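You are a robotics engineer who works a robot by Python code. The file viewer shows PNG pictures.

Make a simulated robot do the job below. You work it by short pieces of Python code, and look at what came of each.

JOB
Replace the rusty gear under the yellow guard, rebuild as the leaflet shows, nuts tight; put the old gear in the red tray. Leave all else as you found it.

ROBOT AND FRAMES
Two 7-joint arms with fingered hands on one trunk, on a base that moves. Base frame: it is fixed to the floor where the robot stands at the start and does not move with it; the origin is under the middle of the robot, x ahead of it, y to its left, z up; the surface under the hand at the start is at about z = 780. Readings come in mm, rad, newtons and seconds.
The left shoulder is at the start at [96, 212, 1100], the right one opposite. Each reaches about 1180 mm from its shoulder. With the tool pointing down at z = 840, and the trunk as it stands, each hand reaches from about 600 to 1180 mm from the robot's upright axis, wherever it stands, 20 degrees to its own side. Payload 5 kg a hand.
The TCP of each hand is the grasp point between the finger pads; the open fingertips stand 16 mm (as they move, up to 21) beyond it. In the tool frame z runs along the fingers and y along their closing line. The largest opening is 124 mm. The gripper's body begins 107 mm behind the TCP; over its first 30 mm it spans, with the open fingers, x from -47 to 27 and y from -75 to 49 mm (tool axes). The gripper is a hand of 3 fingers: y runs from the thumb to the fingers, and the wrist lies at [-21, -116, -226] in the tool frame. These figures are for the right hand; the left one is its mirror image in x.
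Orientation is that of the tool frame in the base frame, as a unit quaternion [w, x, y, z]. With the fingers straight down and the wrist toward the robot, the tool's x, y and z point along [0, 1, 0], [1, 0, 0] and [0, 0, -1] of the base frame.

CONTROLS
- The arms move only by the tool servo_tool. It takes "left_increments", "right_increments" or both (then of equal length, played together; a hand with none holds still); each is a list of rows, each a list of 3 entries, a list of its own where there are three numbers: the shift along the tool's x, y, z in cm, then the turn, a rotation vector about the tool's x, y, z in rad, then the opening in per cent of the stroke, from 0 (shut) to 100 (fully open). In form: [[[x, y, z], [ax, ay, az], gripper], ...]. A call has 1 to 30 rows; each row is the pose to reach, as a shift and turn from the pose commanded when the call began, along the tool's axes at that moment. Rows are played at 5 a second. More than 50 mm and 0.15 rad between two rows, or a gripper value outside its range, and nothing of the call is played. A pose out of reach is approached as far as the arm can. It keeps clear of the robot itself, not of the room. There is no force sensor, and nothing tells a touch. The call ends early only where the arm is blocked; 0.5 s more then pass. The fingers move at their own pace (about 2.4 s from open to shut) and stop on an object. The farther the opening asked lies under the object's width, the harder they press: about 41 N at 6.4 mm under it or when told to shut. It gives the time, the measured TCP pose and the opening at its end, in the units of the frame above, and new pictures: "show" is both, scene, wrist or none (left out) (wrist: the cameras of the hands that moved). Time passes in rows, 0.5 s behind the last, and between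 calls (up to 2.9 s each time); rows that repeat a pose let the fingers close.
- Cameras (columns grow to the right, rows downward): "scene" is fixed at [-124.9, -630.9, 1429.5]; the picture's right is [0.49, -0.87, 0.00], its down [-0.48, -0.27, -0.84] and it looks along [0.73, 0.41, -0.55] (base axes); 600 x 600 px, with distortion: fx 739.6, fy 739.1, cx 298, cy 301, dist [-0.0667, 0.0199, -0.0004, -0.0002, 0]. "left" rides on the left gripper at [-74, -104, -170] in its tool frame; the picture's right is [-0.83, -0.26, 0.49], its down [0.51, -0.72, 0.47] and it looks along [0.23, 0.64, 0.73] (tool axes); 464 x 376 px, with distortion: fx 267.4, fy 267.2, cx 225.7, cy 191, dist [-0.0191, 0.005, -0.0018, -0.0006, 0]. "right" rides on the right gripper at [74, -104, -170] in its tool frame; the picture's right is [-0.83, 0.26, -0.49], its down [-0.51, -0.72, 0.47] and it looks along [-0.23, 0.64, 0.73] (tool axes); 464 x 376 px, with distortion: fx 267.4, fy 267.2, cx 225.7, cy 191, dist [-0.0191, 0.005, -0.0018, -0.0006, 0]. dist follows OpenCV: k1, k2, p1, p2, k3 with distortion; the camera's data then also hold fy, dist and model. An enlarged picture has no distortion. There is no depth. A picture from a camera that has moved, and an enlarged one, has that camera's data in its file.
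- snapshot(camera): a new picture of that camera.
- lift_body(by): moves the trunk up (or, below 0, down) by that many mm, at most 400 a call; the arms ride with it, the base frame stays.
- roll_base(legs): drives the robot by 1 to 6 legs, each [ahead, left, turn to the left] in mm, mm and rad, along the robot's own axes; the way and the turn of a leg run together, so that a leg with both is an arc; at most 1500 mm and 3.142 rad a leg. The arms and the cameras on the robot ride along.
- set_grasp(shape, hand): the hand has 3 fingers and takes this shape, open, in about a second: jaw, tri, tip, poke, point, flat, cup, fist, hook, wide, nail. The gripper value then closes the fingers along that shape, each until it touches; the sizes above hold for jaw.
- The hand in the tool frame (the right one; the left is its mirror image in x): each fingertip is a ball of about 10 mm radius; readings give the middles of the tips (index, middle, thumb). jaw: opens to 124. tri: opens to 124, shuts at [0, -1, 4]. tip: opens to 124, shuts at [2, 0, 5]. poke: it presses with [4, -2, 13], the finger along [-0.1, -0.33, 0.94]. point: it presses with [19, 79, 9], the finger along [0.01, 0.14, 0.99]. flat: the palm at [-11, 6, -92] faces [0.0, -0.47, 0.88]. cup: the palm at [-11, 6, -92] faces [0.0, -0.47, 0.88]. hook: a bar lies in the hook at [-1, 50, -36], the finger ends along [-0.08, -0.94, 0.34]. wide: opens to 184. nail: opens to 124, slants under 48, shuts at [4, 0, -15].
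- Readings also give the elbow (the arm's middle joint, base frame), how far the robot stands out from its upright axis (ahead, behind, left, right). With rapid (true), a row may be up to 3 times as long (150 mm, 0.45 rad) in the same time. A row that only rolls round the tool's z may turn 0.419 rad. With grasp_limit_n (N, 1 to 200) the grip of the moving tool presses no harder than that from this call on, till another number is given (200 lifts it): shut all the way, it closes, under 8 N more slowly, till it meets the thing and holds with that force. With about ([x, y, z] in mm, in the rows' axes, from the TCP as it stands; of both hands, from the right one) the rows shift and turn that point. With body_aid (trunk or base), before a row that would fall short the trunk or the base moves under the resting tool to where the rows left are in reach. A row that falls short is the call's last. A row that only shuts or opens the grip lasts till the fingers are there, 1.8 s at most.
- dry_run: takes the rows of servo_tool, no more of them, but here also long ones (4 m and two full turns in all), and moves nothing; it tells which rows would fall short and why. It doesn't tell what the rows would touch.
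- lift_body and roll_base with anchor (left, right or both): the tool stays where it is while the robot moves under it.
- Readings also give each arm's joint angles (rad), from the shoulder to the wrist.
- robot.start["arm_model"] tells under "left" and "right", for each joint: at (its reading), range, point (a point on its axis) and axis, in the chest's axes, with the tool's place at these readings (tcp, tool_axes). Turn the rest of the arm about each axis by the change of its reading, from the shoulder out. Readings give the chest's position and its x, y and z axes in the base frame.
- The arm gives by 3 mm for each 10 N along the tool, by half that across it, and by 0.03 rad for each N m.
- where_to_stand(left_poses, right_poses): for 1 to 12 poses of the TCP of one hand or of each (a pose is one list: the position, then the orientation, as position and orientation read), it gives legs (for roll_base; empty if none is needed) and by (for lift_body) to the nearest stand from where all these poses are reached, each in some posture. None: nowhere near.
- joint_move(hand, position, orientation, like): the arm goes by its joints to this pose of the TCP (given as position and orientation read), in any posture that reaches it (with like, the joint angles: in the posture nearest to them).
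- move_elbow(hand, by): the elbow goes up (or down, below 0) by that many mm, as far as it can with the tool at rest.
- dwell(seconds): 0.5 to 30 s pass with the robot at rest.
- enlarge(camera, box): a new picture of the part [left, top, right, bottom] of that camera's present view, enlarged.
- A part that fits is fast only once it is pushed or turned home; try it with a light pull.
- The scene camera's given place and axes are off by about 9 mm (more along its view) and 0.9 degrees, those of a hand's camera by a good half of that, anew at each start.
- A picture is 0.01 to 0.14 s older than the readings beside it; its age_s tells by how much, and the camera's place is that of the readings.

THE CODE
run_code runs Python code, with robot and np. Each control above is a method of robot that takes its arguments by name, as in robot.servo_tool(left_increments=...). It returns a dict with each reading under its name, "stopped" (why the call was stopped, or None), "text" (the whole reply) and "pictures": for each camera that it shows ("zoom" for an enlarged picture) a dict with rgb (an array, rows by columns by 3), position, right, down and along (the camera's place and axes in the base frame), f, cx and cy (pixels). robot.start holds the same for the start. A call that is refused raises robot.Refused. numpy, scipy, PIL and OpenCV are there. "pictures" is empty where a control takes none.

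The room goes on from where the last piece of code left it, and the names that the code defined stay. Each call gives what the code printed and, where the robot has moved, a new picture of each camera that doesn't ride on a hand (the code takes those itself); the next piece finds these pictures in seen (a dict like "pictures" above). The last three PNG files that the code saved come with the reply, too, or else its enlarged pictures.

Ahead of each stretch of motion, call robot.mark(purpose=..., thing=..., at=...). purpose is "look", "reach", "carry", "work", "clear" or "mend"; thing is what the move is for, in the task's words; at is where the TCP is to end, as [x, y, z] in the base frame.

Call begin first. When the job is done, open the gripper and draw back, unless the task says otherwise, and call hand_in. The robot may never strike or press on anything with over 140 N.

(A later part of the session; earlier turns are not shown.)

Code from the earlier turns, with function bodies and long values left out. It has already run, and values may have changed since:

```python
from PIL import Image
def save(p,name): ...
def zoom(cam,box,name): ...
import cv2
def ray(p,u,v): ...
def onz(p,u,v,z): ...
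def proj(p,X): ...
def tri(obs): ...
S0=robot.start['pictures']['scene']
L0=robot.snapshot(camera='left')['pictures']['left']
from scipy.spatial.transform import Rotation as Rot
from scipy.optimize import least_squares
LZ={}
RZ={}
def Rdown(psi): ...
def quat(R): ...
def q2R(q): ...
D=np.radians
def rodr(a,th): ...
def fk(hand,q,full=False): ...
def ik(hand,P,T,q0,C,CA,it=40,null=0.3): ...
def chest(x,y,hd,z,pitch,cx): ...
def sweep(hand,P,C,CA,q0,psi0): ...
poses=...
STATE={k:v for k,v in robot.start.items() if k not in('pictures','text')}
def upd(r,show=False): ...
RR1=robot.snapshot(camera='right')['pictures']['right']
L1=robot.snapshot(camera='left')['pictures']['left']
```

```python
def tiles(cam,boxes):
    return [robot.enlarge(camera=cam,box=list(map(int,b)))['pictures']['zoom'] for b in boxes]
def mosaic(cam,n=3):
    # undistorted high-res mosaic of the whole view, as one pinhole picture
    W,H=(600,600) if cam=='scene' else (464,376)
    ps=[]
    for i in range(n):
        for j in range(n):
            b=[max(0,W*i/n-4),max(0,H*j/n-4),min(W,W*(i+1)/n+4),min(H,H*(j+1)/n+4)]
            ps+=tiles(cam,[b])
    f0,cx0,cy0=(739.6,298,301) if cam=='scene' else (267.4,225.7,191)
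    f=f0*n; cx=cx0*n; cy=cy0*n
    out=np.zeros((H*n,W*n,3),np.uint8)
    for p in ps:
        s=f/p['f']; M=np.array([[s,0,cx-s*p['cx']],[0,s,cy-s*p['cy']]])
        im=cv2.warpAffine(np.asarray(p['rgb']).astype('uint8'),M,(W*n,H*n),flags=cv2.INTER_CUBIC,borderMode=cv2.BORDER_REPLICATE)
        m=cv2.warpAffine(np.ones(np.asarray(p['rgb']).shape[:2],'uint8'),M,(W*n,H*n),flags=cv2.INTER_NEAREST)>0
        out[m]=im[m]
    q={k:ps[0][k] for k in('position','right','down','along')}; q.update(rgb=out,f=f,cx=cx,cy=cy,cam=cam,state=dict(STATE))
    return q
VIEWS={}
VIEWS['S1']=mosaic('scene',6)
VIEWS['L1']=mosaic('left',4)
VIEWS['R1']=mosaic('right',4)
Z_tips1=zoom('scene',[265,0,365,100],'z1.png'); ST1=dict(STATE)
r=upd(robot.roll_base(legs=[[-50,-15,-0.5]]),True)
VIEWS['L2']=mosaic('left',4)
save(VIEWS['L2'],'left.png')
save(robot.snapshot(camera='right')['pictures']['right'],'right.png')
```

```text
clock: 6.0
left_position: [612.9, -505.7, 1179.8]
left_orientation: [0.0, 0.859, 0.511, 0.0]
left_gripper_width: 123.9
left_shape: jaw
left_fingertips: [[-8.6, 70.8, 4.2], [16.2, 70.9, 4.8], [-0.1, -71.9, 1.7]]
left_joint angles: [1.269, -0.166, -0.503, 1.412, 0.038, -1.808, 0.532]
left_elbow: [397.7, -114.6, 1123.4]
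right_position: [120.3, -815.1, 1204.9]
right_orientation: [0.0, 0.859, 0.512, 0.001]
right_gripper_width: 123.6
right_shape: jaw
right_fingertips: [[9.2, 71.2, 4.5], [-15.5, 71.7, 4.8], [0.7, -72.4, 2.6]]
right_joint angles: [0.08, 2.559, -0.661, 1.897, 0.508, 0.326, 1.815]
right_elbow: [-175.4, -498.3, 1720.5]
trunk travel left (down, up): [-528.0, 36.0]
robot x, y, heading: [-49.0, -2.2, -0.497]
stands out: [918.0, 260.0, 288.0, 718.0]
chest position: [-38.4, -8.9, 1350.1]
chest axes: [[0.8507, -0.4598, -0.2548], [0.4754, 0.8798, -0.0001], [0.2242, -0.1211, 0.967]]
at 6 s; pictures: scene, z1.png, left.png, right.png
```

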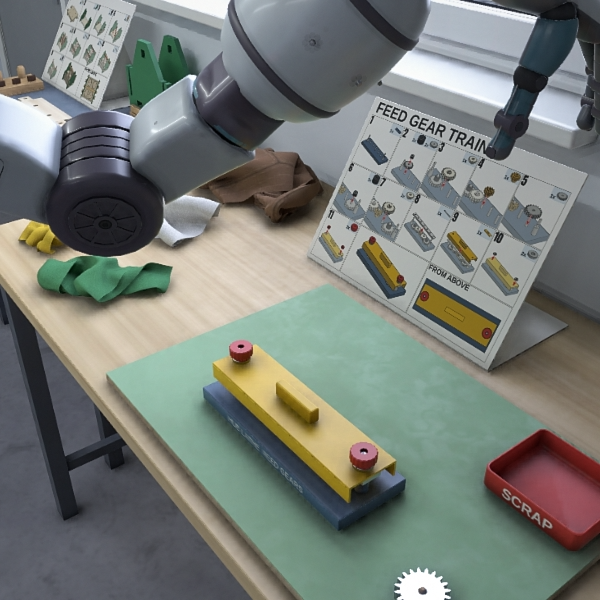

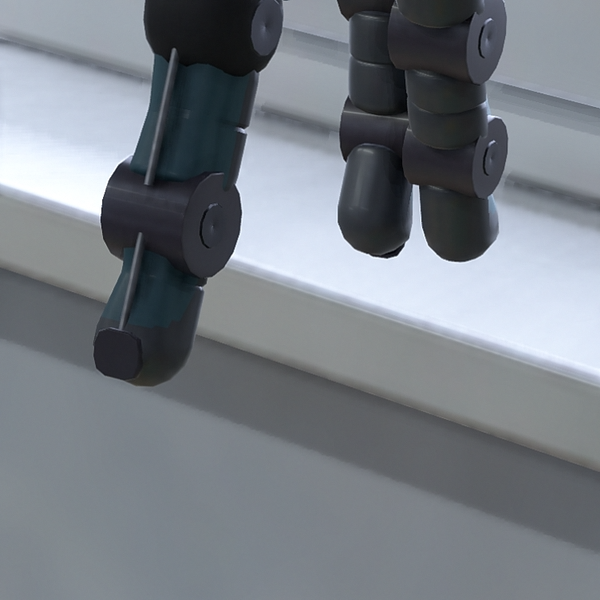

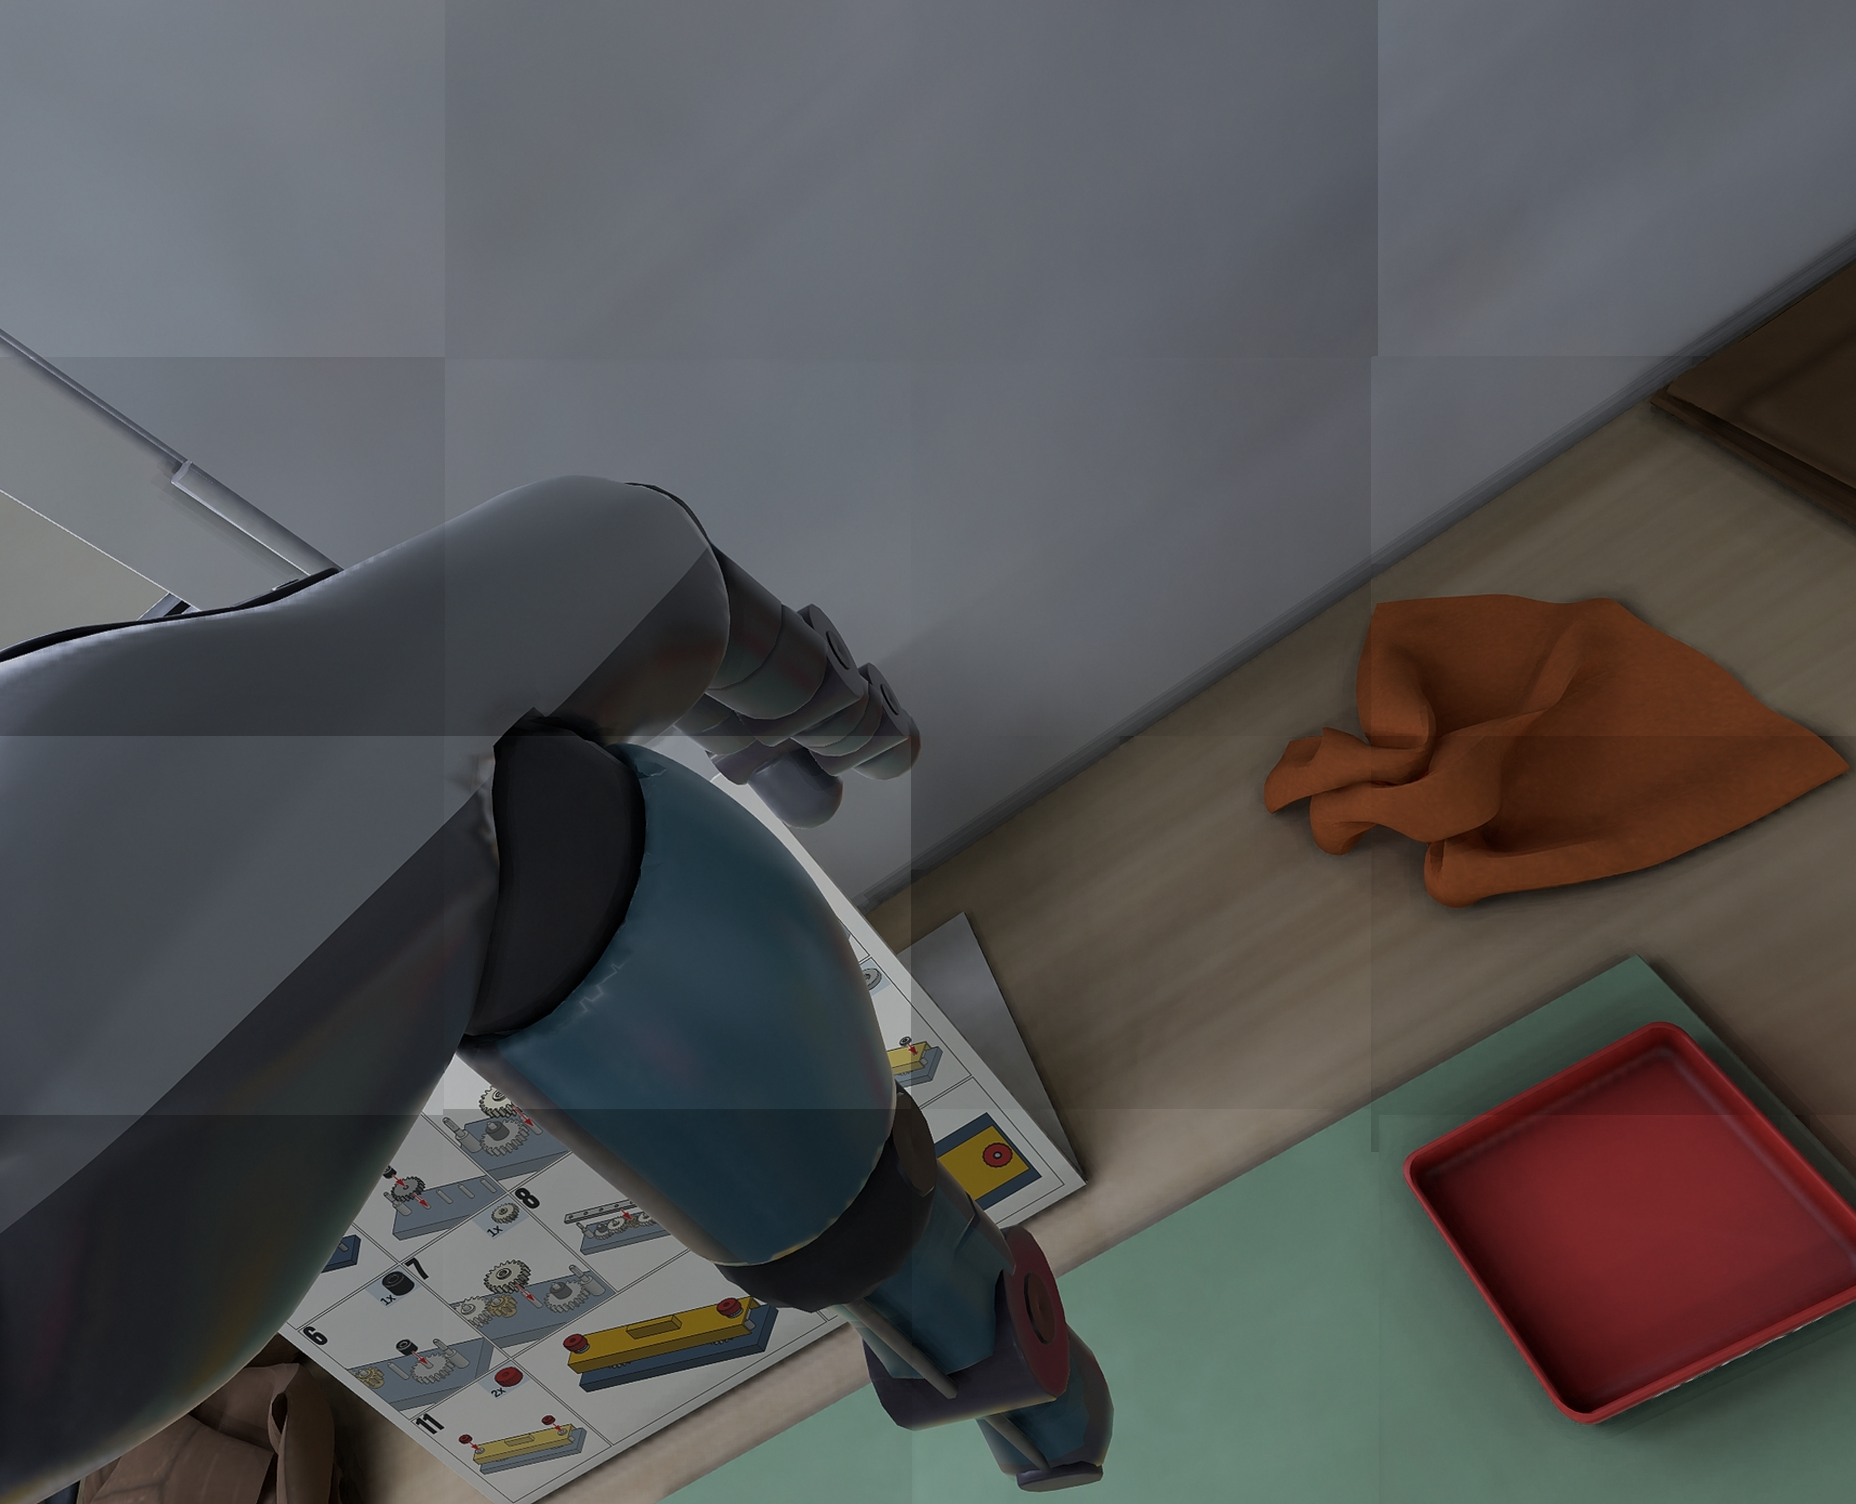

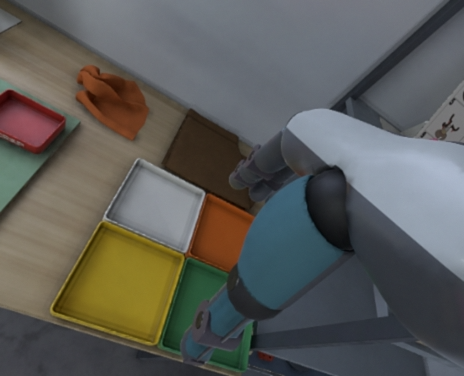

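```python
from scipy.spatial.transform import Slerp
def meas():
    return np.array(STATE['left_position'],float), q2R(STATE['left_orientation'])
def yaw(R): return np.degrees(np.arctan2(R[1,1],R[0,1]))
CMD=dict(P=meas()[0],R=meas()[1],g=100.)
def G(w): return float(np.clip(w/124*100,0,100))
def rows_of(poses):
    out=[]
    for P,R,g in poses:
        out.append([[float(x) for x in CMD['R'].T@(np.array(P)-CMD['P'])/10],[float(x) for x in Rot.from_matrix(CMD['R'].T@R).as_rotvec()],float(g)])
    return out
def seg(a,b,step=40,turn=0.14,n=None,ease=False):
    (P0,R0_,g0),(P1,R1_,g1)=a,b
    P0=np.array(P0,float);P1=np.array(P1,float)
    w=Rot.from_matrix(R0_.T@R1_).as_rotvec()
    if n is None: n=max(1,int(np.ceil(max(np.linalg.norm(P1-P0)/step,np.linalg.norm(w)/turn)-1e-9)))
    ts=np.arange(1,n+1)/n
    return [(P0+(P1-P0)*t,R0_@Rot.from_rotvec(w*t).as_matrix(),g0+(g1-g0)*t) for t in ts]
def cur(): return (CMD['P'].copy(),CMD['R'].copy(),CMD['g'])
def brief():
    P,R=meas(); e=Rot.from_matrix(CMD['R'].T@R).as_rotvec()
    print('t',STATE['clock'],'P',P,'yaw %.1f'%yaw(R),'meas-cmd',(P-CMD['P']).round(1),e.round(3),'w',STATE['left_gripper_width'],'tips',STATE['left_fingertips'],'q',STATE['left_joint angles'],'elb',STATE['left_elbow'])
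LOG=[]
def play(poses,quiet=False,**kw):
    r=None
    for i in range(0,len(poses),30):
        ch=poses[i:i+30]
        r=upd(robot.servo_tool(left_increments=rows_of(ch),**kw))
        if r.get('stopped'):
            print(r['text']); P,R=meas(); CMD.update(P=P,R=R,g=ch[-1][2]); LOG.append((cur(),dict(STATE))); return r
        CMD.update(P=np.array(ch[-1][0],float),R=ch[-1][1],g=ch[-1][2]); LOG.append((cur(),dict(STATE)))
    if not quiet: brief()
    return r
def dry(poses):
    k=max(1,int(np.ceil(len(poses)/30))); ps=poses[::-1][::k][::-1]
    print(robot.dry_run(left_increments=rows_of(ps))['text'])
W1=([530,-465,1070],Rdown(D(-65)),100); W2=([455,-430,990],Rdown(D(-115)),70); W3=([415,-410,925],Rdown(D(-165)),45)
p=seg(cur(),W1)+seg(W1,W2)+seg(W2,W3)
print(len(p)); dry(p)
print(rows_of(p)[-1])
```

```text
19
every row is in reach
left fingertips at the last pose, as now bent (base frame): [[343.0, -419.0, 920.0], [349.0, -444.0, 919.0], [483.0, -391.0, 922.0]]
[[-1.0346290998416412, -21.95810881259497, 25.479999999999997], [0.0, 0.0, 2.382286215616887], 45.0]
at 6 s; pictures: scene
```

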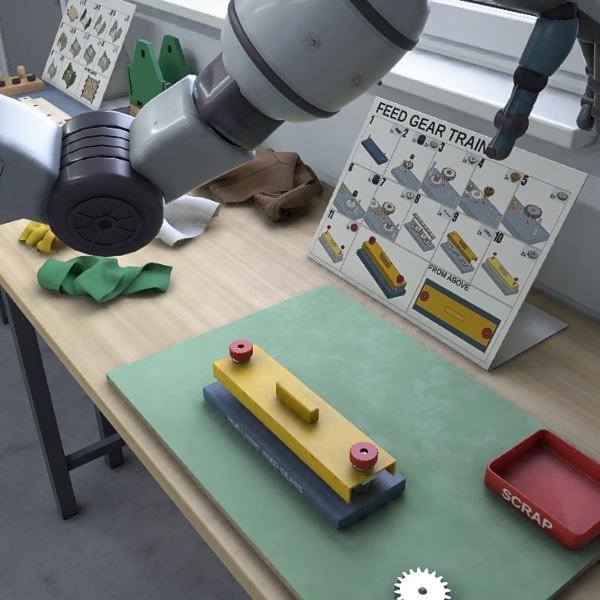

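```python
Z_tips2=zoom('scene',[480,60,600,180],'z1.png'); ST2=dict(STATE)
robot.mark(purpose='reach',thing='right red nut',at=[408,-409,860])
r=upd(robot.set_grasp(shape='tri',hand='left')); brief()
def small(p,name,w=928):
    im=np.asarray(p['rgb']).astype('uint8'); s=w/im.shape[1]
    Image.fromarray(cv2.resize(im,None,fx=s,fy=s,interpolation=cv2.INTER_AREA)).save(name)
W1=([520,-400,1040],Rdown(D(-75)),80); W2=([450,-385,965],Rdown(D(-122)),55)
play(seg(cur(),W1))
VIEWS['L3']=mosaic('left',4); VIEWS['S3']=mosaic('scene',6)
play(seg(cur(),W2))
VIEWS['L4']=mosaic('left',4); VIEWS['S4']=mosaic('scene',6)
small(VIEWS['L3'],'a.png'); small(VIEWS['L4'],'b.png')
```

```text
t 6.9 P [ 613.3 -505.6 1179.5] yaw -28.5 meas-cmd [ 0.4  0.1 -0.3] [0. 0. 0.] w 122.2 tips [[-12.1, 70.9, 3.7], [12.5, 71.6, 5.0], [-0.1, -71.9, 1.7]] q [1.269, -0.166, -0.503, 1.412, 0.038, -1.808, 0.532] elb [397.7, -114.6, 1123.4]
t 8.6 P [ 520.5 -398.9 1039.8] yaw -74.9 meas-cmd [ 0.5  1.1 -0.2] [-0.002  0.002 -0.001] w 99.1 tips [[-12.2, 60.1, 5.5], [12.1, 58.4, 4.9], [-0.4, -61.0, 3.8]] q [1.094, 0.307, -0.771, 1.803, 0.78, -1.489, 0.159] elb [453.4, 103.7, 1053.4]
t 10.3 P [ 450.2 -385.7  962.9] yaw -122.2 meas-cmd [ 0.2 -0.7 -2.1] [-0.     0.006  0.003] w 65.8 tips [[-13.3, 42.7, 4.3], [11.9, 43.8, 4.1], [-0.6, -44.3, 3.3]] q [1.07, 0.325, -0.859, 1.689, 1.237, -1.447, -0.637] elb [448.7, 111.3, 1043.1]
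at 10 s; pictures: scene, z1.png, a.png, b.png
```

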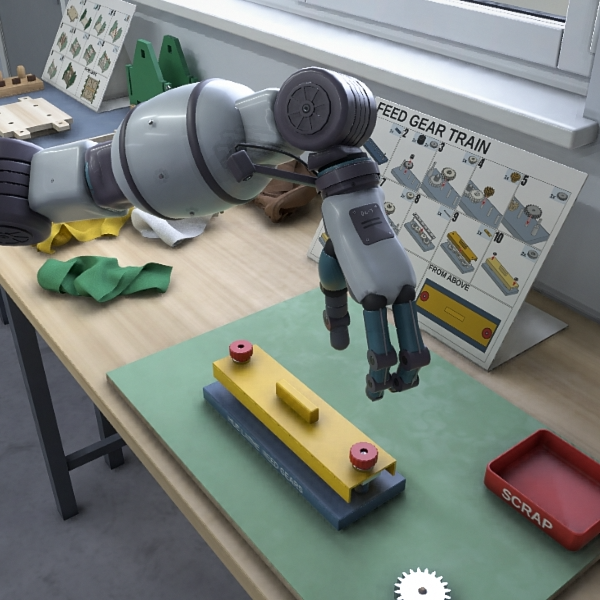

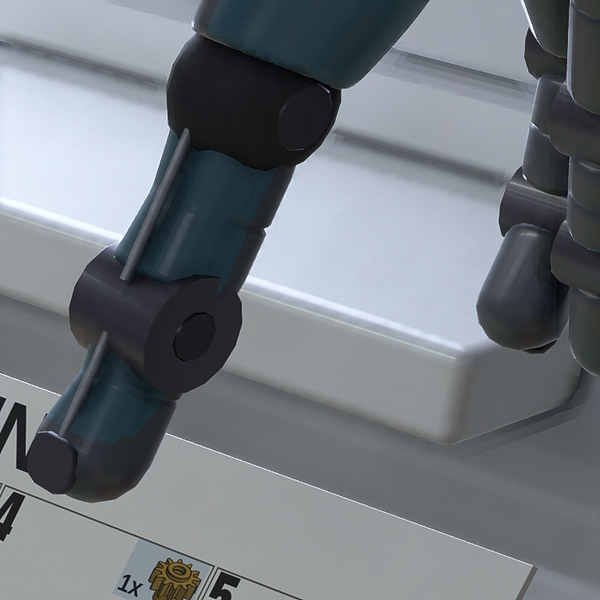

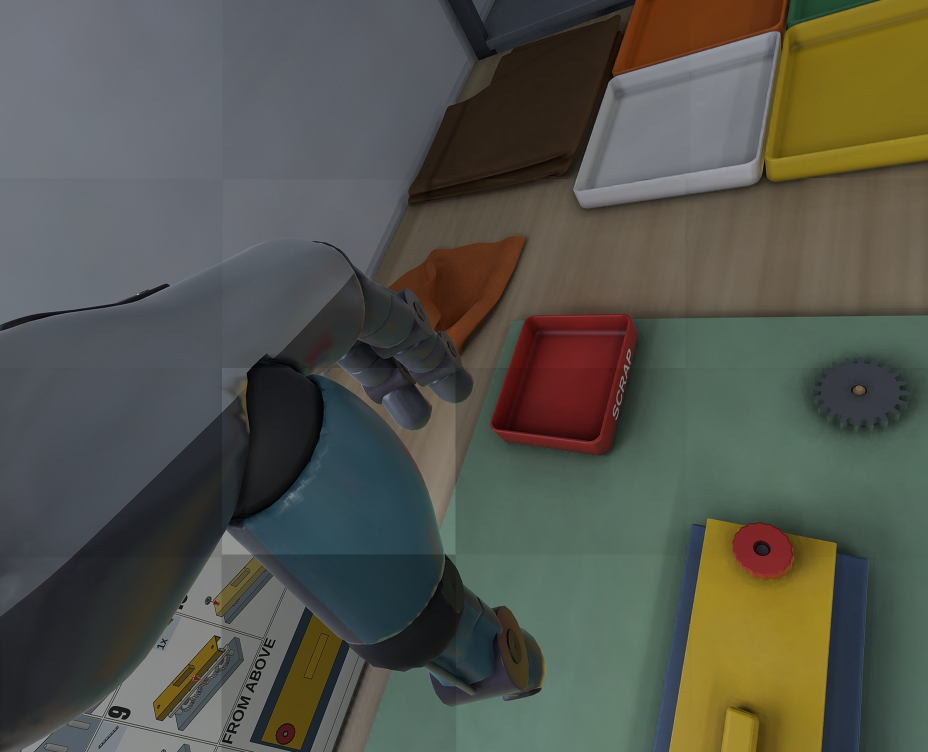

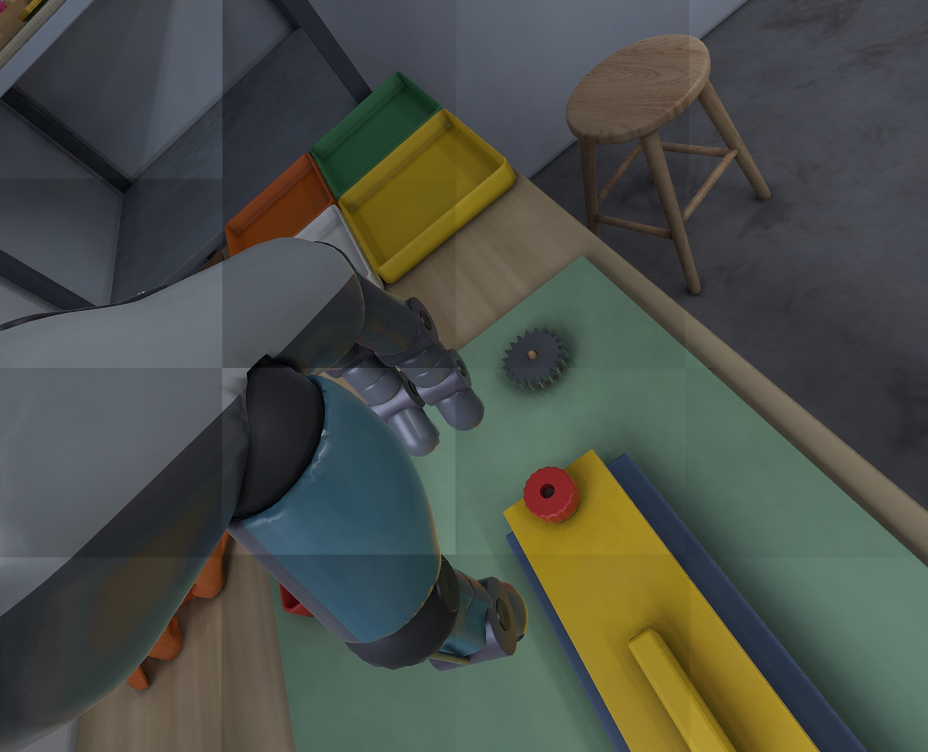

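```python
def from_tiles(T,cam,n,state):
    W,H=(600,600) if cam=='scene' else (464,376)
    f0,cx0,cy0=(739.6,298,301) if cam=='scene' else (267.4,225.7,191)
    f=f0*n; cx=cx0*n; cy=cy0*n; out=np.zeros((H*n,W*n,3),np.uint8)
    for p in T:
        s=f/p['f']; M=np.array([[s,0,cx-s*p['cx']],[0,s,cy-s*p['cy']]])
        im=cv2.warpAffine(np.asarray(p['rgb']).astype('uint8'),M,(W*n,H*n),flags=cv2.INTER_CUBIC,borderMode=cv2.BORDER_REPLICATE)
        m=cv2.warpAffine(np.ones(np.asarray(p['rgb']).shape[:2],'uint8'),M,(W*n,H*n),flags=cv2.INTER_NEAREST)>0
        out[m]=im[m]
    q={k:T[0][k] for k in('position','right','down','along')}; q.update(rgb=out,f=f,cx=cx,cy=cy,cam=cam,state=state); return q
st0={k:v for k,v in robot.start.items() if k not in('pictures','text')}
VIEWS['L0']=from_tiles(list(LZ.values()),'left',3,st0); VIEWS['R0']=from_tiles(list(RZ.values()),'right',3,st0)
for k,v in VIEWS.items():
    if v['cam']=='scene': continue
    h=v['cam']; P=np.array(v['state'][h+'_position']); R=q2R(v['state'][h+'_orientation'])
    print(k,(R.T@(v['position']-P)).round(2),(R.T@v['right']).round(4),(R.T@v['along']).round(4))
def rect(v,O,U,V,w,h,res):
    a,b=np.meshgrid(np.arange(int(w/res))*res,np.arange(int(h/res))*res)
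    X=O+a[...,None]*U+b[...,None]*V
    uv=proj(v,X.reshape(-1,3)).reshape(a.shape+(2,)).astype('float32')
    return cv2.remap(v['rgb'],uv[...,0],uv[...,1],cv2.INTER_LINEAR),uv
A_=onz(S0,308,257,775);B_=onz(S0,488,371,775);C_=tri([(S0,375,96),(L0,134,37)])[0]
U_=(B_-A_)/np.linalg.norm(B_-A_); V_=(A_-C_); V_-=U_*(V_@U_); hh=np.linalg.norm(V_); V_/=hh
print(np.linalg.norm(B_-A_),hh,U_,V_)
LEAF=(C_-10*U_-10*V_,U_,V_,430,320)
ims=[rect(VIEWS[k],*LEAF,1.0)[0] for k in ['S1','L0','L1','L2','L3','R1']]
Image.fromarray(np.vstack([np.hstack(ims[:2]),np.hstack(ims[2:4]),np.hstack(ims[4:])])).save('a.png')
```

```text
L1 [ -72.4  -103.98 -169.51] [-0.8294 -0.2629  0.4929] [0.231  0.6422 0.731 ]
R1 [  73.27 -103.54 -169.64] [-0.8293  0.2629 -0.4931] [-0.232   0.6409  0.7318]
L2 [ -73.39 -104.55 -168.6 ] [-0.8304 -0.2601  0.4926] [0.2325 0.6419 0.7308]
L3 [ -74.36 -104.72 -170.76] [-0.8291 -0.2646  0.4926] [0.2306 0.6408 0.7322]
L4 [ -74.6  -104.16 -171.1 ] [-0.8296 -0.2629  0.4927] [0.2327 0.6393 0.733 ]
L0 [ -73.76 -103.64 -170.56] [-0.8309 -0.261   0.4915] [0.231  0.6418 0.7312]
R0 [  72.82 -102.5  -170.61] [-0.8315  0.2622 -0.4897] [-0.229   0.6414  0.7322]
408.88627734105154 297.4637694941689 [-0.38239063 -0.92400076  0.        ] [-0.37927537  0.1569602  -0.91187373]
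at 10 s; pictures: a.png
```

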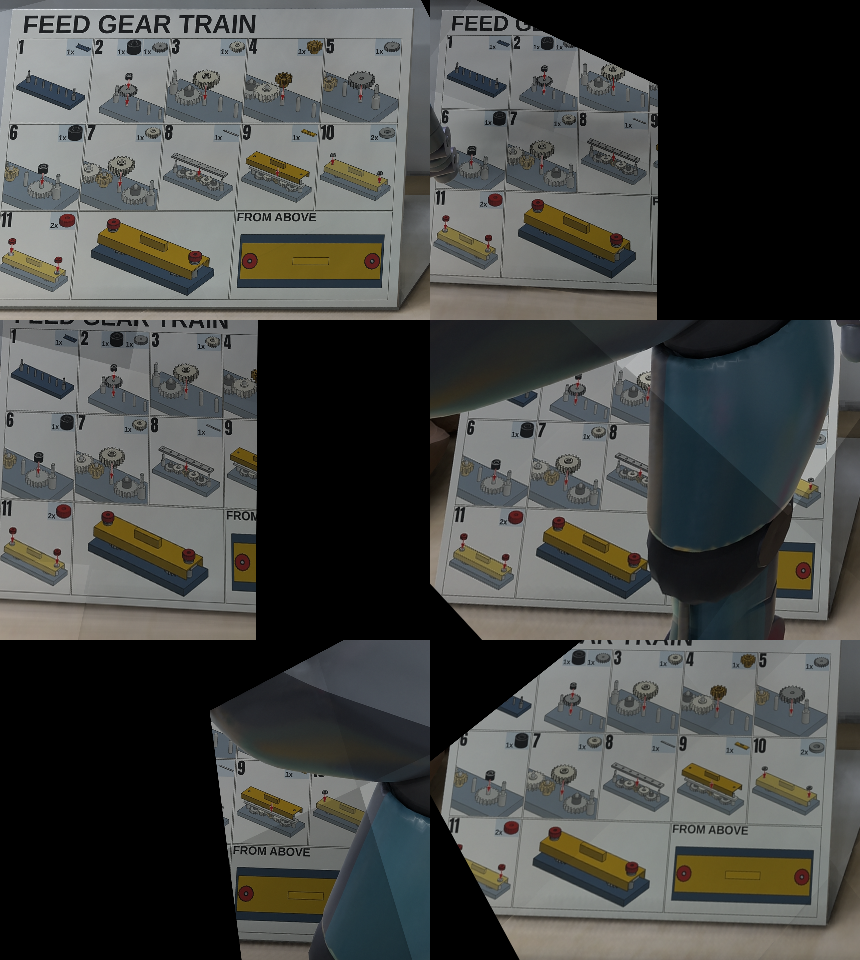

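```python
RES=0.35
def hp(im,s1=1.0,s2=8):
    g=np.log(cv2.cvtColor(im,cv2.COLOR_RGB2GRAY).astype('float32')+8)
    return cv2.GaussianBlur(g,(0,0),s1)-cv2.GaussianBlur(g,(0,0),s2)
LEAF2=(C_-40*U_-30*V_,U_,V_,480,350)
def toimg(v,pl,xy):
    O,U,V,_,_=pl; xy=np.atleast_2d(xy); return proj(v,O+xy[:,:1]*RES*U+xy[:,1:]*RES*V)
ref,_=rect(VIEWS['S1'],*LEAF2,RES)
sift=cv2.SIFT_create(6000)
def norm8(im): return np.clip(hp(im,0.8,20)*150+128,0,255).astype('uint8')
k0,d0=sift.detectAndCompute(norm8(ref),None)
gp=cv2.goodFeaturesToTrack(norm8(ref),250,0.03,35,blockSize=15).reshape(-1,2).astype(int)
OBS={}  # name -> {view:(u,v)}
def leafmatch(k):
    im,_=rect(VIEWS[k],*LEAF2,RES)
    k1,d1=sift.detectAndCompute(norm8(im),None)
    m=[a for a,b in cv2.BFMatcher().knnMatch(d0,d1,k=2) if a.distance<0.75*b.distance]
    a=np.float32([k0[x.queryIdx].pt for x in m]);b=np.float32([k1[x.trainIdx].pt for x in m])
    H,inl=cv2.findHomography(a,b,cv2.RANSAC,2.0)
    w=cv2.warpPerspective(im,H,ref.shape[1::-1],flags=cv2.INTER_LINEAR|cv2.WARP_INVERSE_MAP)
    A=hp(ref,1.5);B=hp(w,1.2); n=0; ds=[]
    for i,(x,y) in enumerate(gp):
        r=22;s=5
        if x<r+s or y<r+s or x>A.shape[1]-r-s-1 or y>A.shape[0]-r-s-1: continue
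        if w[y-r-s:y+r+s+1,x-r-s:x+r+s+1].max(2).min()==0: continue
        c=cv2.matchTemplate(B[y-r-s:y+r+s+1,x-r-s:x+r+s+1],A[y-r:y+r+1,x-r:x+r+1],cv2.TM_CCOEFF_NORMED)
        _,mx,_,(px,py)=cv2.minMaxLoc(c)
        if mx<0.88 or px in(0,2*s) or py in(0,2*s): continue
        dx=px-s+0.5*(c[py,px-1]-c[py,px+1])/(c[py,px-1]-2*mx+c[py,px+1]); dy=py-s+0.5*(c[py-1,px]-c[py+1,px])/(c[py-1,px]-2*mx+c[py+1,px])
        if np.hypot(dx,dy)>2: continue
        q=cv2.perspectiveTransform(np.float32([[[x+dx,y+dy]]]),H)[0,0]
        o=OBS.setdefault('lf%d'%i,{'S1':tuple(toimg(VIEWS['S1'],LEAF2,[x,y])[0])}); o[k]=tuple(toimg(VIEWS[k],LEAF2,q)[0]); n+=1; ds.append((dx,dy))
    print(k,len(m),int(inl.sum()),n,np.std(ds,0).round(2))
for k in ['L0','L1','L2','L3','R1','R0']:
    try: leafmatch(k)
    except Exception as e: print(k,e)
from PIL import ImageDraw
def crops(items,name,r=25,sc=6,cols=5):
    # items: (label,view,u,v); grid ticks every 10 px from the centre
    T=[]
    for lab,v,u,w in items:
        v=VIEWS[v] if isinstance(v,str) else v
        M=np.array([[1/sc,0,u-r+0.5/sc],[0,1/sc,w-r+0.5/sc]])
        im=cv2.warpAffine(np.asarray(v['rgb']).astype('uint8'),M,(2*r*sc,2*r*sc),flags=cv2.INTER_CUBIC|cv2.WARP_INVERSE_MAP)
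        im=np.clip(im.astype(float)*min(3,235/max(1,np.percentile(im,99))),0,255).astype('uint8')
        I=Image.fromarray(im);d=ImageDraw.Draw(I);c=r*sc
        for a,b in[((c-14,c),(c-4,c)),((c+4,c),(c+14,c)),((c,c-14),(c,c-4)),((c,c+4),(c,c+14))]: d.line([a,b],fill=(255,0,255))
        d.text((3,3),'%s %.0f,%.0f'%(lab,u,w),fill=(255,255,255)); d.rectangle([0,0,2*c-1,2*c-1],outline=(0,0,0)); T.append(np.array(I))
    while len(T)%cols: T.append(np.zeros_like(T[0]))
    Image.fromarray(np.vstack([np.hstack(T[i:i+cols]) for i in range(0,len(T),cols)])).save(name)
def s1(box,u,v):  # pixel of an earlier enlarged scene picture -> S1
    z=robot.enlarge(camera='scene',box=box)['pictures']['zoom']; return tuple(proj(VIEWS['S1'],onz(z,u,v,800))[0])
def s0(u,v): return tuple(proj(VIEWS['S1'],onz(S0,u,v,800))[0])
b2=[320,420,420,520]
G0={'gFR':{'S1':s1(b2,454,242),'L3':(1414,1037),'L4':(1006,1026)},
    'gNR':{'S1':s1(b2,175,408),'L3':(1673,1085),'L4':(1184,900)},
    'nutR':{'S1':s1(b2,262,184),'L3':(1524,1098),'L4':(1094,983)},
    'peg':{'S1':s1([372,500,472,600],305,525),'L3':(1719,779),'L4':(1063,708)},
    'matFR':{'L2':(1636,955),'L3':(1022,641),'R1':(166*4,309*4)},
    'matFL':{'S1':s0(331,284),'L0':(315*3,277*3),'L1':(351*4,310*4)}}
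its=[(n+' '+k,k,*uv) for n in G0 for k,uv in G0[n].items()]
crops(its,'a.png',r=20,sc=5,cols=6)
save(S0,'s.png') if False else None
```

```text
L0 1894 1006 98 [0.06 0.09]
L1 1729 1078 140 [0.11 0.13]
L2 1146 536 80 [0.13 0.13]
L3 776 288 26 [0.14 0.09]
R1 969 600 164 [0.23 0.27]
R0 378 139 35 [0.21 0.21]
at 10 s; pictures: a.png
```

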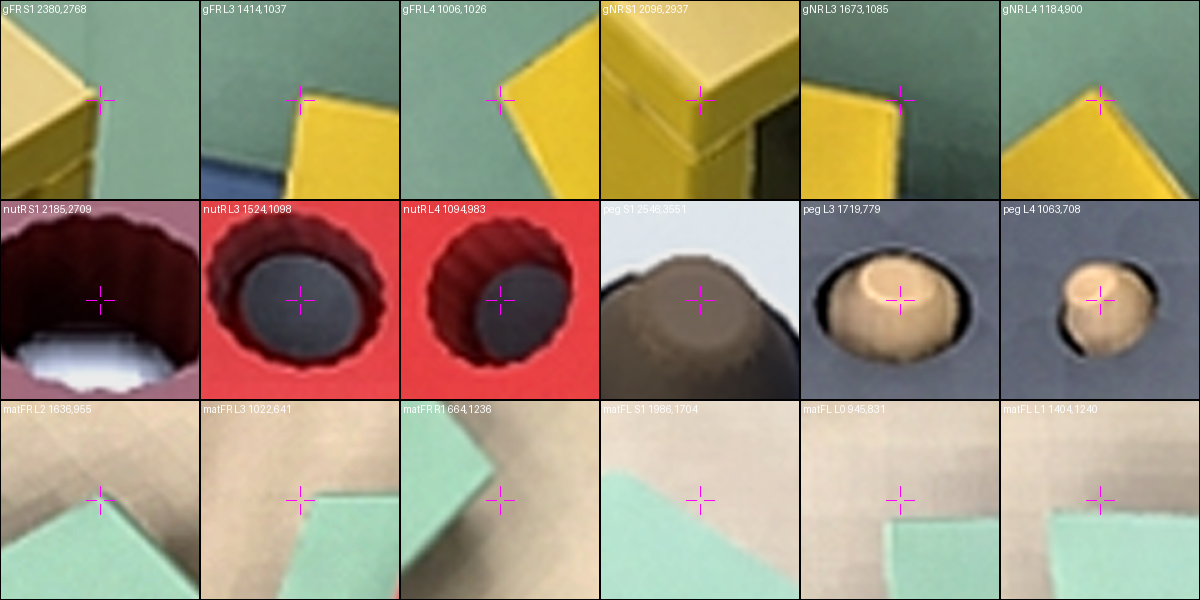

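```python
adj=[(-.6,-1.6),(.2,-1.2),(-.2,-1.2),(-.6,0),(0,.6),(-.4,-2.8),(.4,.6),(-.8,-2),(-.1,-1.5),(-.4,.6),(-.8,-3.8),(-2,-2.8),(.8,-1.8),(3.4,-1.6),(-.8,-6.4),(-17,-6.8),(-3,3.8),(-10.4,2)]
for (lab,k,u,v),(a,b) in zip(its,adj): OBS.setdefault(lab.split()[0],{})[k]=(u+a,v+b)
def camR(v):
    R=np.stack([v['right'],v['down'],v['along']],1); U,_,Vt=np.linalg.svd(R); return U@Vt
CAL={'scene':np.zeros(7),'left':np.zeros(7),'right':np.zeros(7)}
def corr(v,c=None,e=None):
    c=CAL[v['cam']] if c is None else c
    R=camR(v); P=np.array(v['position'],float)
    if e is not None:
        T=np.array(v['state'][v['cam']+'_position']) if 0 else P
        P=P+e[:3]; R=cv2.Rodrigues(np.array(e[3:]))[0]@R
    P=P+R@c[:3]; R=R@cv2.Rodrigues(np.array(c[3:6]))[0]
    q=dict(v); q.update(position=P,right=R[:,0],down=R[:,1],along=R[:,2],f=v['f']*(1+c[6]))
    if 'fy' in v: q['fy']=v['fy']*(1+c[6])
    return q
def BA(sp=0.3,sr=0.0007,sf=0.003,verbose=True,extra=None):
    names=[n for n in OBS if len(OBS[n])>1]; vs=sorted({k for n in names for k in OBS[n]}); hv=[k for k in vs if VIEWS[k]['cam']!='scene']
    idx={k:[i for i,n in enumerate(names) if k in OBS[n]] for k in vs}
    uv={k:np.array([OBS[names[i]][k] for i in idx[k]]) for k in vs}
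    wt=np.array([0.5 if n.startswith('lf') else 1.0 for n in names])
    def unpack(x): return {'scene':x[:7],'left':x[7:14],'right':x[14:21]},{k:x[21+6*i:27+6*i] for i,k in enumerate(hv)}
    def solve(x):
        C,E=unpack(x); V={k:corr(VIEWS[k],C[VIEWS[k]['cam']],E.get(k)) for k in vs}
        A=np.zeros((len(names),3,3));b=np.zeros((len(names),3))
        for k in vs:
            v=V[k]; d=np.outer((uv[k][:,0]-v['cx'])/v['f'],v['right'])+np.outer((uv[k][:,1]-v['cy'])/v['f'],v['down'])+v['along']; d/=np.linalg.norm(d,axis=1)[:,None]
            M=np.eye(3)-d[:,:,None]*d[:,None,:]; A[idx[k]]+=M; b[idx[k]]+=M@v['position']
        X=np.linalg.solve(A,b[...,None])[...,0]
        res={k:(proj(V[k],X[idx[k]])-uv[k]) for k in vs}
        return C,E,V,X,res
    def fun(x):
        C,E,V,X,res=solve(x)
        r=[(res[k]*wt[idx[k],None]/(1.0 if k[0]=='S' else 0.6)).ravel() for k in vs]
        r+=[C['scene']/[7,7,10,.012,.012,.012,sf]]+[C[h]/[4,4,5,.007,.007,.007,sf] for h in('left','right')]
        r+=[E[k]/([sp]*3+[sr]*3) for k in hv]
        if extra: r+=[extra(dict(zip(names,X)),C,E)]
        return np.concatenate(r)
    x0=np.r_[CAL['scene'],CAL['left'],CAL['right'],np.zeros(6*len(hv))]
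    xs=np.r_[np.tile([1,1,1,.002,.002,.002,.002],3),np.tile([1,1,1,.002,.002,.002],len(hv))]
    s=least_squares(fun,x0,x_scale=xs,diff_step=None,loss='soft_l1',f_scale=3)
    C,E,V,X,res=solve(s.x); sd=np.sqrt(np.diag(np.linalg.inv(s.jac.T@s.jac)))
    if verbose:
        np.set_printoptions(suppress=True,linewidth=200)
        print('cost',round(s.cost,1))
        for i,h in enumerate(C): print(h,C[h][:3].round(2),C[h][3:].round(4),'sd',sd[7*i:7*i+3].round(2),sd[7*i+3:7*i+7].round(4))
        for k in vs: print(k,len(idx[k]),'rms',np.sqrt((res[k]**2).mean()).round(2),*( (E[k][:3].round(2),E[k][3:].round(4)) if k in E else ()))
        for n,x in zip(names,X):
            if not n.startswith('lf'): print(n,x.round(1),{k:res[k][idx[k].index(names.index(n))].round(1).tolist() for k in OBS[n]})
    return C,E,dict(zip(names,X))
C,E,X=BA(); CAL.update(C)
print('tight'); _=BA(sp=0.03,sr=0.00007)
```

```text
cost 15.9
scene [-2.13 -0.21 11.78] [0.0111 0.0083 0.0061 0.0007] sd [1.62 2.94 3.35] [0.0016 0.0016 0.0015 0.0026]
left [-2.26 -2.15 -2.53] [ 0.0023 -0.0147 -0.0081 -0.0011] sd [1.56 1.52 2.32] [0.0014 0.0014 0.0015 0.002 ]
right [-1.11  1.9   1.85] [-0.0003 -0.0045 -0.0005 -0.0002] sd [1.61 1.65 2.51] [0.0019 0.0017 0.0016 0.0027]
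L0 99 rms 0.08 [ 0.01 -0.02 -0.13] [-0.0001 -0.0001  0.    ]
L1 141 rms 0.09 [-0.1  -0.07  0.17] [ 0.0001  0.0004 -0.0003]
L2 81 rms 0.08 [-0.08  0.04  0.1 ] [ 0.0001  0.     -0.0004]
L3 31 rms 0.17 [ 0.42 -0.11 -0.07] [-0.0005 -0.0005  0.0012]
L4 4 rms 0.1 [-0.21  0.15 -0.05] [ 0.0003  0.0003 -0.0003]
R0 35 rms 0.1 [ 0.   -0.   -0.01] [ 0.0001 -0.     -0.0001]
R1 165 rms 0.09 [-0.01 -0.   -0.  ] [-0.0001  0.0001  0.0002]
S1 203 rms 0.14
gFR [ 444.5 -434.3  842.5] {'S1': [0.3, -0.0], 'L3': [0.0, 0.2], 'L4': [0.0, -0.1]}
gNR [ 382.6 -407.2  842.6] {'S1': [0.5, -0.1], 'L3': [0.1, 0.2], 'L4': [0.2, -0.1]}
nutR [ 420.2 -405.6  863.6] {'S1': [-0.5, 0.1], 'L3': [-0.2, -0.3], 'L4': [-0.0, 0.1]}
peg [ 329.5 -513.3  808.7] {'S1': [-0.3, -0.0], 'L3': [-0.2, -0.2], 'L4': [0.1, 0.0]}
matFR [ 582.2 -706.5  784.9] {'L2': [0.4, 0.3], 'L3': [-0.5, 0.2], 'R1': [0.1, 0.3]}
matFL [ 822.9 -159.   787. ] {'S1': [0.8, -0.0], 'L0': [0.1, -0.0], 'L1': [-0.4, 0.4]}
tight
cost 57.4
scene [-3.76  1.77  8.45] [0.0138 0.0103 0.0069 0.0013] sd [0.77 2.85 3.12] [0.0012 0.0008 0.0007 0.0025]
left [-2.66 -3.92 -3.37] [ 0.0031 -0.0141 -0.0066 -0.0036] sd [1.49 1.44 2.23] [0.0005 0.0004 0.0004 0.0008]
right [0.19 3.48 0.75] [ 0.001  -0.0029  0.0015 -0.0023] sd [1.51 1.56 2.32] [0.0009 0.001  0.0006 0.0023]
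L0 99 rms 0.17 [-0.01  0.01 -0.01] [0. 0. 0.]
L1 141 rms 0.16 [-0.   -0.01  0.01] [-0.  0. -0.]
L2 81 rms 0.26 [-0.01 -0.02 -0.01] [-0.0001  0.0001 -0.    ]
L3 31 rms 0.63 [0.06 0.01 0.02] [-0.     -0.0002  0.0001]
L4 4 rms 0.67 [-0.03  0.01 -0.  ] [ 0.  0. -0.]
R0 35 rms 0.18 [ 0.  0. -0.] [ 0. -0. -0.]
R1 165 rms 0.14 [-0. -0.  0.] [0. 0. 0.]
S1 203 rms 0.22
gFR [ 443.3 -435.1  843.4] {'S1': [0.5, -0.2], 'L3': [-0.9, 0.2], 'L4': [0.8, -0.7]}
gNR [ 381.3 -407.8  843.5] {'S1': [0.3, -0.1], 'L3': [-1.0, -0.1], 'L4': [0.7, -0.5]}
nutR [ 419.  -406.3  864.5] {'S1': [-0.4, 0.0], 'L3': [-1.1, -0.4], 'L4': [0.6, -0.4]}
peg [ 327.7 -514.   809.7] {'S1': [-0.1, -0.2], 'L3': [-1.4, -0.3], 'L4': [0.9, -0.5]}
matFR [ 581.2 -708.2  785.8] {'L2': [2.2, 1.0], 'L3': [-2.0, 1.1], 'R1': [0.2, 0.8]}
matFL [ 823.5 -159.9  788.6] {'S1': [0.9, -0.0], 'L0': [0.2, -0.1], 'L1': [-0.5, 0.5]}
at 10 s; pictures: none, as the robot has not moved
```

```python
def hand_from_cam(v):
    # nominal mount -> tool pose implied by the camera data of a left picture
    Rc=camR(v); R=Rc@MOUNT_R.T; return np.array(v['position'])-R@MOUNT_P,R
Ls=[v for v in VIEWS.values() if v['cam']=='left']
MOUNT_R=Rot.from_matrix([q2R(v['state']['left_orientation']).T@camR(v) for v in Ls]).mean().as_matrix()
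MOUNT_P=np.array([-73.9,-104.,-170.])
print(MOUNT_R.round(4))
def circle3(v,X,r):
    d=np.array(X)-v['position']; L=np.linalg.norm(d); d/=L; a=np.cross(d,[0.1,0.2,1]);a/=np.linalg.norm(a);b=np.cross(d,a); t=np.linspace(0,2*np.pi,48)
    return proj(v,np.array(X)+r/np.sqrt(1-(r/L)**2)*(np.outer(np.cos(t),a)+np.outer(np.sin(t),b)))
def ring(X,r,n=48):
    t=np.linspace(0,2*np.pi,n); return np.array(X,float)+r*np.stack([np.cos(t),np.sin(t),0*t],1)
def patch(v,X,rmm,size=300,curves=(),lab='',dots=True,gain=True):
    u,w=proj(v,X)[0]; L=(np.array(X)-v['position'])@v['along']; r=rmm*v['f']/L; sc=size/(2*r)
    M=np.array([[1/sc,0,u-r],[0,1/sc,w-r]]); src=np.asarray(v['rgb']).astype('uint8')
    if sc<0.7: src=cv2.GaussianBlur(src,(0,0),0.4/sc)
    im=cv2.warpAffine(src,M,(size,size),flags=cv2.INTER_CUBIC|cv2.WARP_INVERSE_MAP)
    if gain: im=np.clip(im.astype(float)*min(3,240/max(1,np.percentile(im,99))),0,255).astype('uint8')
    I=Image.fromarray(im); d=ImageDraw.Draw(I)
    for i,c in enumerate(curves):
        q=(np.array(c)-[u-r,w-r])*sc; col=[(255,0,255),(0,255,255),(255,255,0),(0,255,0)][i%4]
        if dots:
            for x,y in q: d.ellipse([x-.8,y-.8,x+.8,y+.8],fill=col)
        else: d.line([tuple(x) for x in q],fill=col)
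    d.text((3,3),lab,fill=(255,255,255)); return np.array(I)
def sheet(T,name,cols=3):
    T=list(T)
    while len(T)%cols: T.append(np.zeros_like(T[0]))
    Image.fromarray(np.vstack([np.hstack(T[i:i+cols]) for i in range(0,len(T),cols)])).save(name)
T=[]
for k,lk in [('L4','L4'),('S4','L4'),('S3','L3'),('L3','L3')]:
    v=corr(VIEWS[k]); P,R=hand_from_cam(VIEWS[lk]); tips=np.array(VIEWS[lk]['state']['left_fingertips'])
    print(k,P.round(1),VIEWS[lk]['state']['left_position'])
    for i,t in enumerate(tips):
        Xt=P+R@t; T.append(patch(v,Xt,20,250,[circle3(v,Xt,10)],k+' %d'%i))
sheet(T,'a.png',3)
```

```text
[[-0.8299  0.5077  0.2315]
 [-0.2623 -0.7212  0.6412]
 [ 0.4925  0.4714  0.7316]]
L4 [ 450.1 -384.9  963.8] [450.2, -385.7, 962.9]
S4 [ 450.1 -384.9  963.8] [450.2, -385.7, 962.9]
S3 [ 519.7 -398.3 1040.5] [520.5, -398.9, 1039.8]
L3 [ 519.7 -398.3 1040.5] [520.5, -398.9, 1039.8]
at 10 s; pictures: a.png
```

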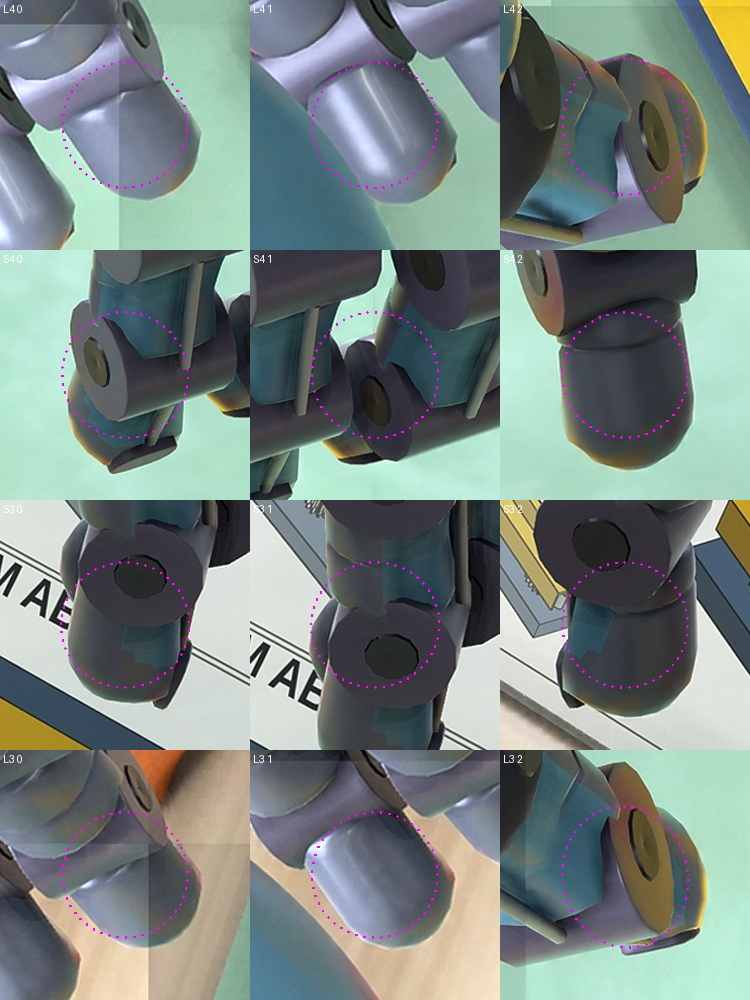

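```python
TIPOBS=[]  # (view dict raw, left view key, tip tool xyz, u, v)
def addtip(k,lk,i,du,dv):
    v=corr(VIEWS[k]); P,R=hand_from_cam(VIEWS[lk]); t=np.array(VIEWS[lk]['state']['left_fingertips'][i]); Xt=P+R@t
    u,w=proj(v,Xt)[0]; L=(Xt-v['position'])@v['along']; s=(20*v['f']/L)/125
    TIPOBS.append((VIEWS[k],lk,t,u+du*s,w+dv*s))
for a in [('S4','L4',2,1.5,28),('S3','L3',2,6,25),('S3','L3',0,4,17),('L4','L4',0,14,12),('L4','L4',1,22,17),('L3','L3',0,14,11),('L3','L3',1,16,14)]: addtip(*a)
Z_tips1['cam']='scene'; Z_tips2['cam']='scene'
for z,lk,i,u,v in [(Z_tips1,'L1',2,150,343),(Z_tips1,'L1',1,375,220),(Z_tips1,'L1',0,459,223),(Z_tips2,'L2',2,103,452),(Z_tips2,'L2',1,519,308)]:
    TIPOBS.append((z,lk,np.array(VIEWS[lk]['state']['left_fingertips'][i]),u,v))
def tipres(C,E):
    out=[]
    for v,lk,t,u,w in TIPOBS:
        lv=corr(VIEWS[lk],np.zeros(7),E.get(lk)); P,R=hand_from_cam(lv); Xt=P+R@t
        vv=corr(v,C[v['cam']],E.get(lk) if v['cam']=='left' else None); L=(Xt-vv['position'])@vv['along']
        out.append((proj(vv,Xt)[0]-[u,w])*L/vv['f'])
    return np.array(out)
LEVEL=[('matFR','matFL'),('gFR','gNR')]
def extra(X,C,E):
    return np.r_[tipres(C,E).ravel()/0.7,[(X[a][2]-X[b][2])/0.3 for a,b in LEVEL]]
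C,E,X=BA(extra=extra); CAL.update(C); print(tipres(C,E).round(1).tolist())
```

```text
cost 35.4
scene [-4.12 -2.98  7.71] [0.0133 0.0102 0.0047 0.0011] sd [1.1  1.15 2.39] [0.0012 0.0011 0.0009 0.0024]
left [-4.97 -4.1  -7.83] [ 0.0055 -0.015  -0.0083 -0.0026] sd [0.37 0.38 0.7 ] [0.0011 0.0011 0.0009 0.0018]
right [ 1.02  0.15 -3.53] [ 0.0014 -0.002   0.0003 -0.0007] sd [0.74 0.83 1.41] [0.0015 0.0016 0.0012 0.0026]
L0 99 rms 0.09 [ 0.26 -0.03 -0.03] [-0.0003 -0.0003  0.0002]
L1 141 rms 0.1 [-0.19  0.03 -0.07] [0.0002 0.0006 0.0001]
L2 81 rms 0.08 [-0.22  0.12 -0.03] [ 0.0006  0.0002 -0.0004]
L3 31 rms 0.18 [ 0.61 -0.13  0.1 ] [-0.001  -0.0005  0.0007]
L4 4 rms 0.14 [-0.38  0.    0.03] [ 0.      0.0006 -0.0004]
R0 35 rms 0.09 [ 0.08 -0.06  0.07] [ 0.     -0.0003 -0.0003]
R1 165 rms 0.09 [-0.09  0.06 -0.06] [-0.      0.0003  0.0003]
S1 203 rms 0.14
gFR [ 444.1 -434.4  848.4] {'S1': [0.7, -0.1], 'L3': [0.0, 0.5], 'L4': [0.1, -0.3]}
gNR [ 382.  -407.2  848.4] {'S1': [0.3, -0.0], 'L3': [0.1, 0.2], 'L4': [0.0, -0.1]}
nutR [ 419.8 -405.6  869.4] {'S1': [-0.3, 0.0], 'L3': [-0.2, -0.2], 'L4': [0.1, 0.0]}
peg [ 328.5 -513.5  815.1] {'S1': [0.0, -0.1], 'L3': [-0.1, -0.1], 'L4': [0.1, 0.0]}
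matFR [ 581.  -706.   793.8] {'L2': [0.5, 0.4], 'L3': [-0.8, 0.4], 'R1': [0.1, 0.5]}
matFL [ 822.6 -159.5  793.9] {'S1': [0.8, -0.0], 'L0': [0.2, -0.0], 'L1': [-0.4, 0.4]}
[[-0.3, 0.2], [-0.2, 0.4], [-0.5, 1.5], [0.5, 0.6], [-0.3, -0.5], [0.6, 1.0], [0.7, 0.3], [-0.1, -1.8], [-0.5, -1.4], [0.5, 0.1], [-0.4, -0.9], [0.1, -0.0]]
at 10 s; pictures: none, as the robot has not moved
```

```python
SV=corr(VIEWS['S1'])
def zs(box):
    z=robot.enlarge(camera='scene',box=box)['pictures']['zoom']; z['cam']='scene'; return corr(z)
zb=zs([195,325,295,425]); za=zs(b2); zc=zs([190,320,420,550])
NR=X['nutR'].copy(); NL=onz(zb,275.5,126.5,NR[2]); print('NL',NL.round(1),np.linalg.norm(NL-NR),np.degrees(np.arctan2(*(NL-NR)[1::-1])))
for n,z,u,v,h in [('gNL',zb,106,226,848.4),('gFL',zb,362,114,848.4),('gNR',za,175,408,848.4),('gFR',za,454,241,848.4),('baseNR',zc,387,548,794),('baseFR',zc,560,441,794),('baseNL',zb,52,436,794)]:
    print(n,onz(z,u,v,h).round(1))
def hgt(z,xy,u,v):
    o,d=ray(z,u,v); t=((np.array(xy[:2])-o[:2])@d[:2])/(d[:2]@d[:2]); return (o+t*d)[2]
print('base top',hgt(zb,onz(zb,52,436,794),47,376),hgt(zc,onz(zc,387,548,794),387,518),'skirt',hgt(za,onz(za,175,408,848.4),171,497),'plate',hgt(za,onz(za,175,408,848.4),175,420))
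T=[]
for N in(NR,NL):
    T.append(patch(SV,N-[0,0,10],24,500,[proj(SV,ring(N,15)),proj(SV,ring(N-[0,0,13],15)),proj(SV,ring([N[0],N[1],848.4],12)),proj(SV,ring([N[0],N[1],853.4],12)),proj(SV,ring(N,4.4))]))
sheet(T,'a.png',2)
```

```text
NL [ 516.2 -188.1  869.4] 237.94608648046173 66.0953887484578
gNL [ 491.7 -159.6  848.4]
gFL [ 553.5 -186.1  848.4]
gNR [ 382.1 -407.3  848.4]
gFR [ 443.9 -434.5  848.4]
baseNR [ 368.5 -403.7  794. ]
baseFR [ 458.2 -444.2  794. ]
baseNL [ 480.2 -149.1  794. ]
base top 810.9926610398543 812.1242666356823 skirt 825.8702471996847 plate 845.4132938924528
at 10 s; pictures: a.png
```

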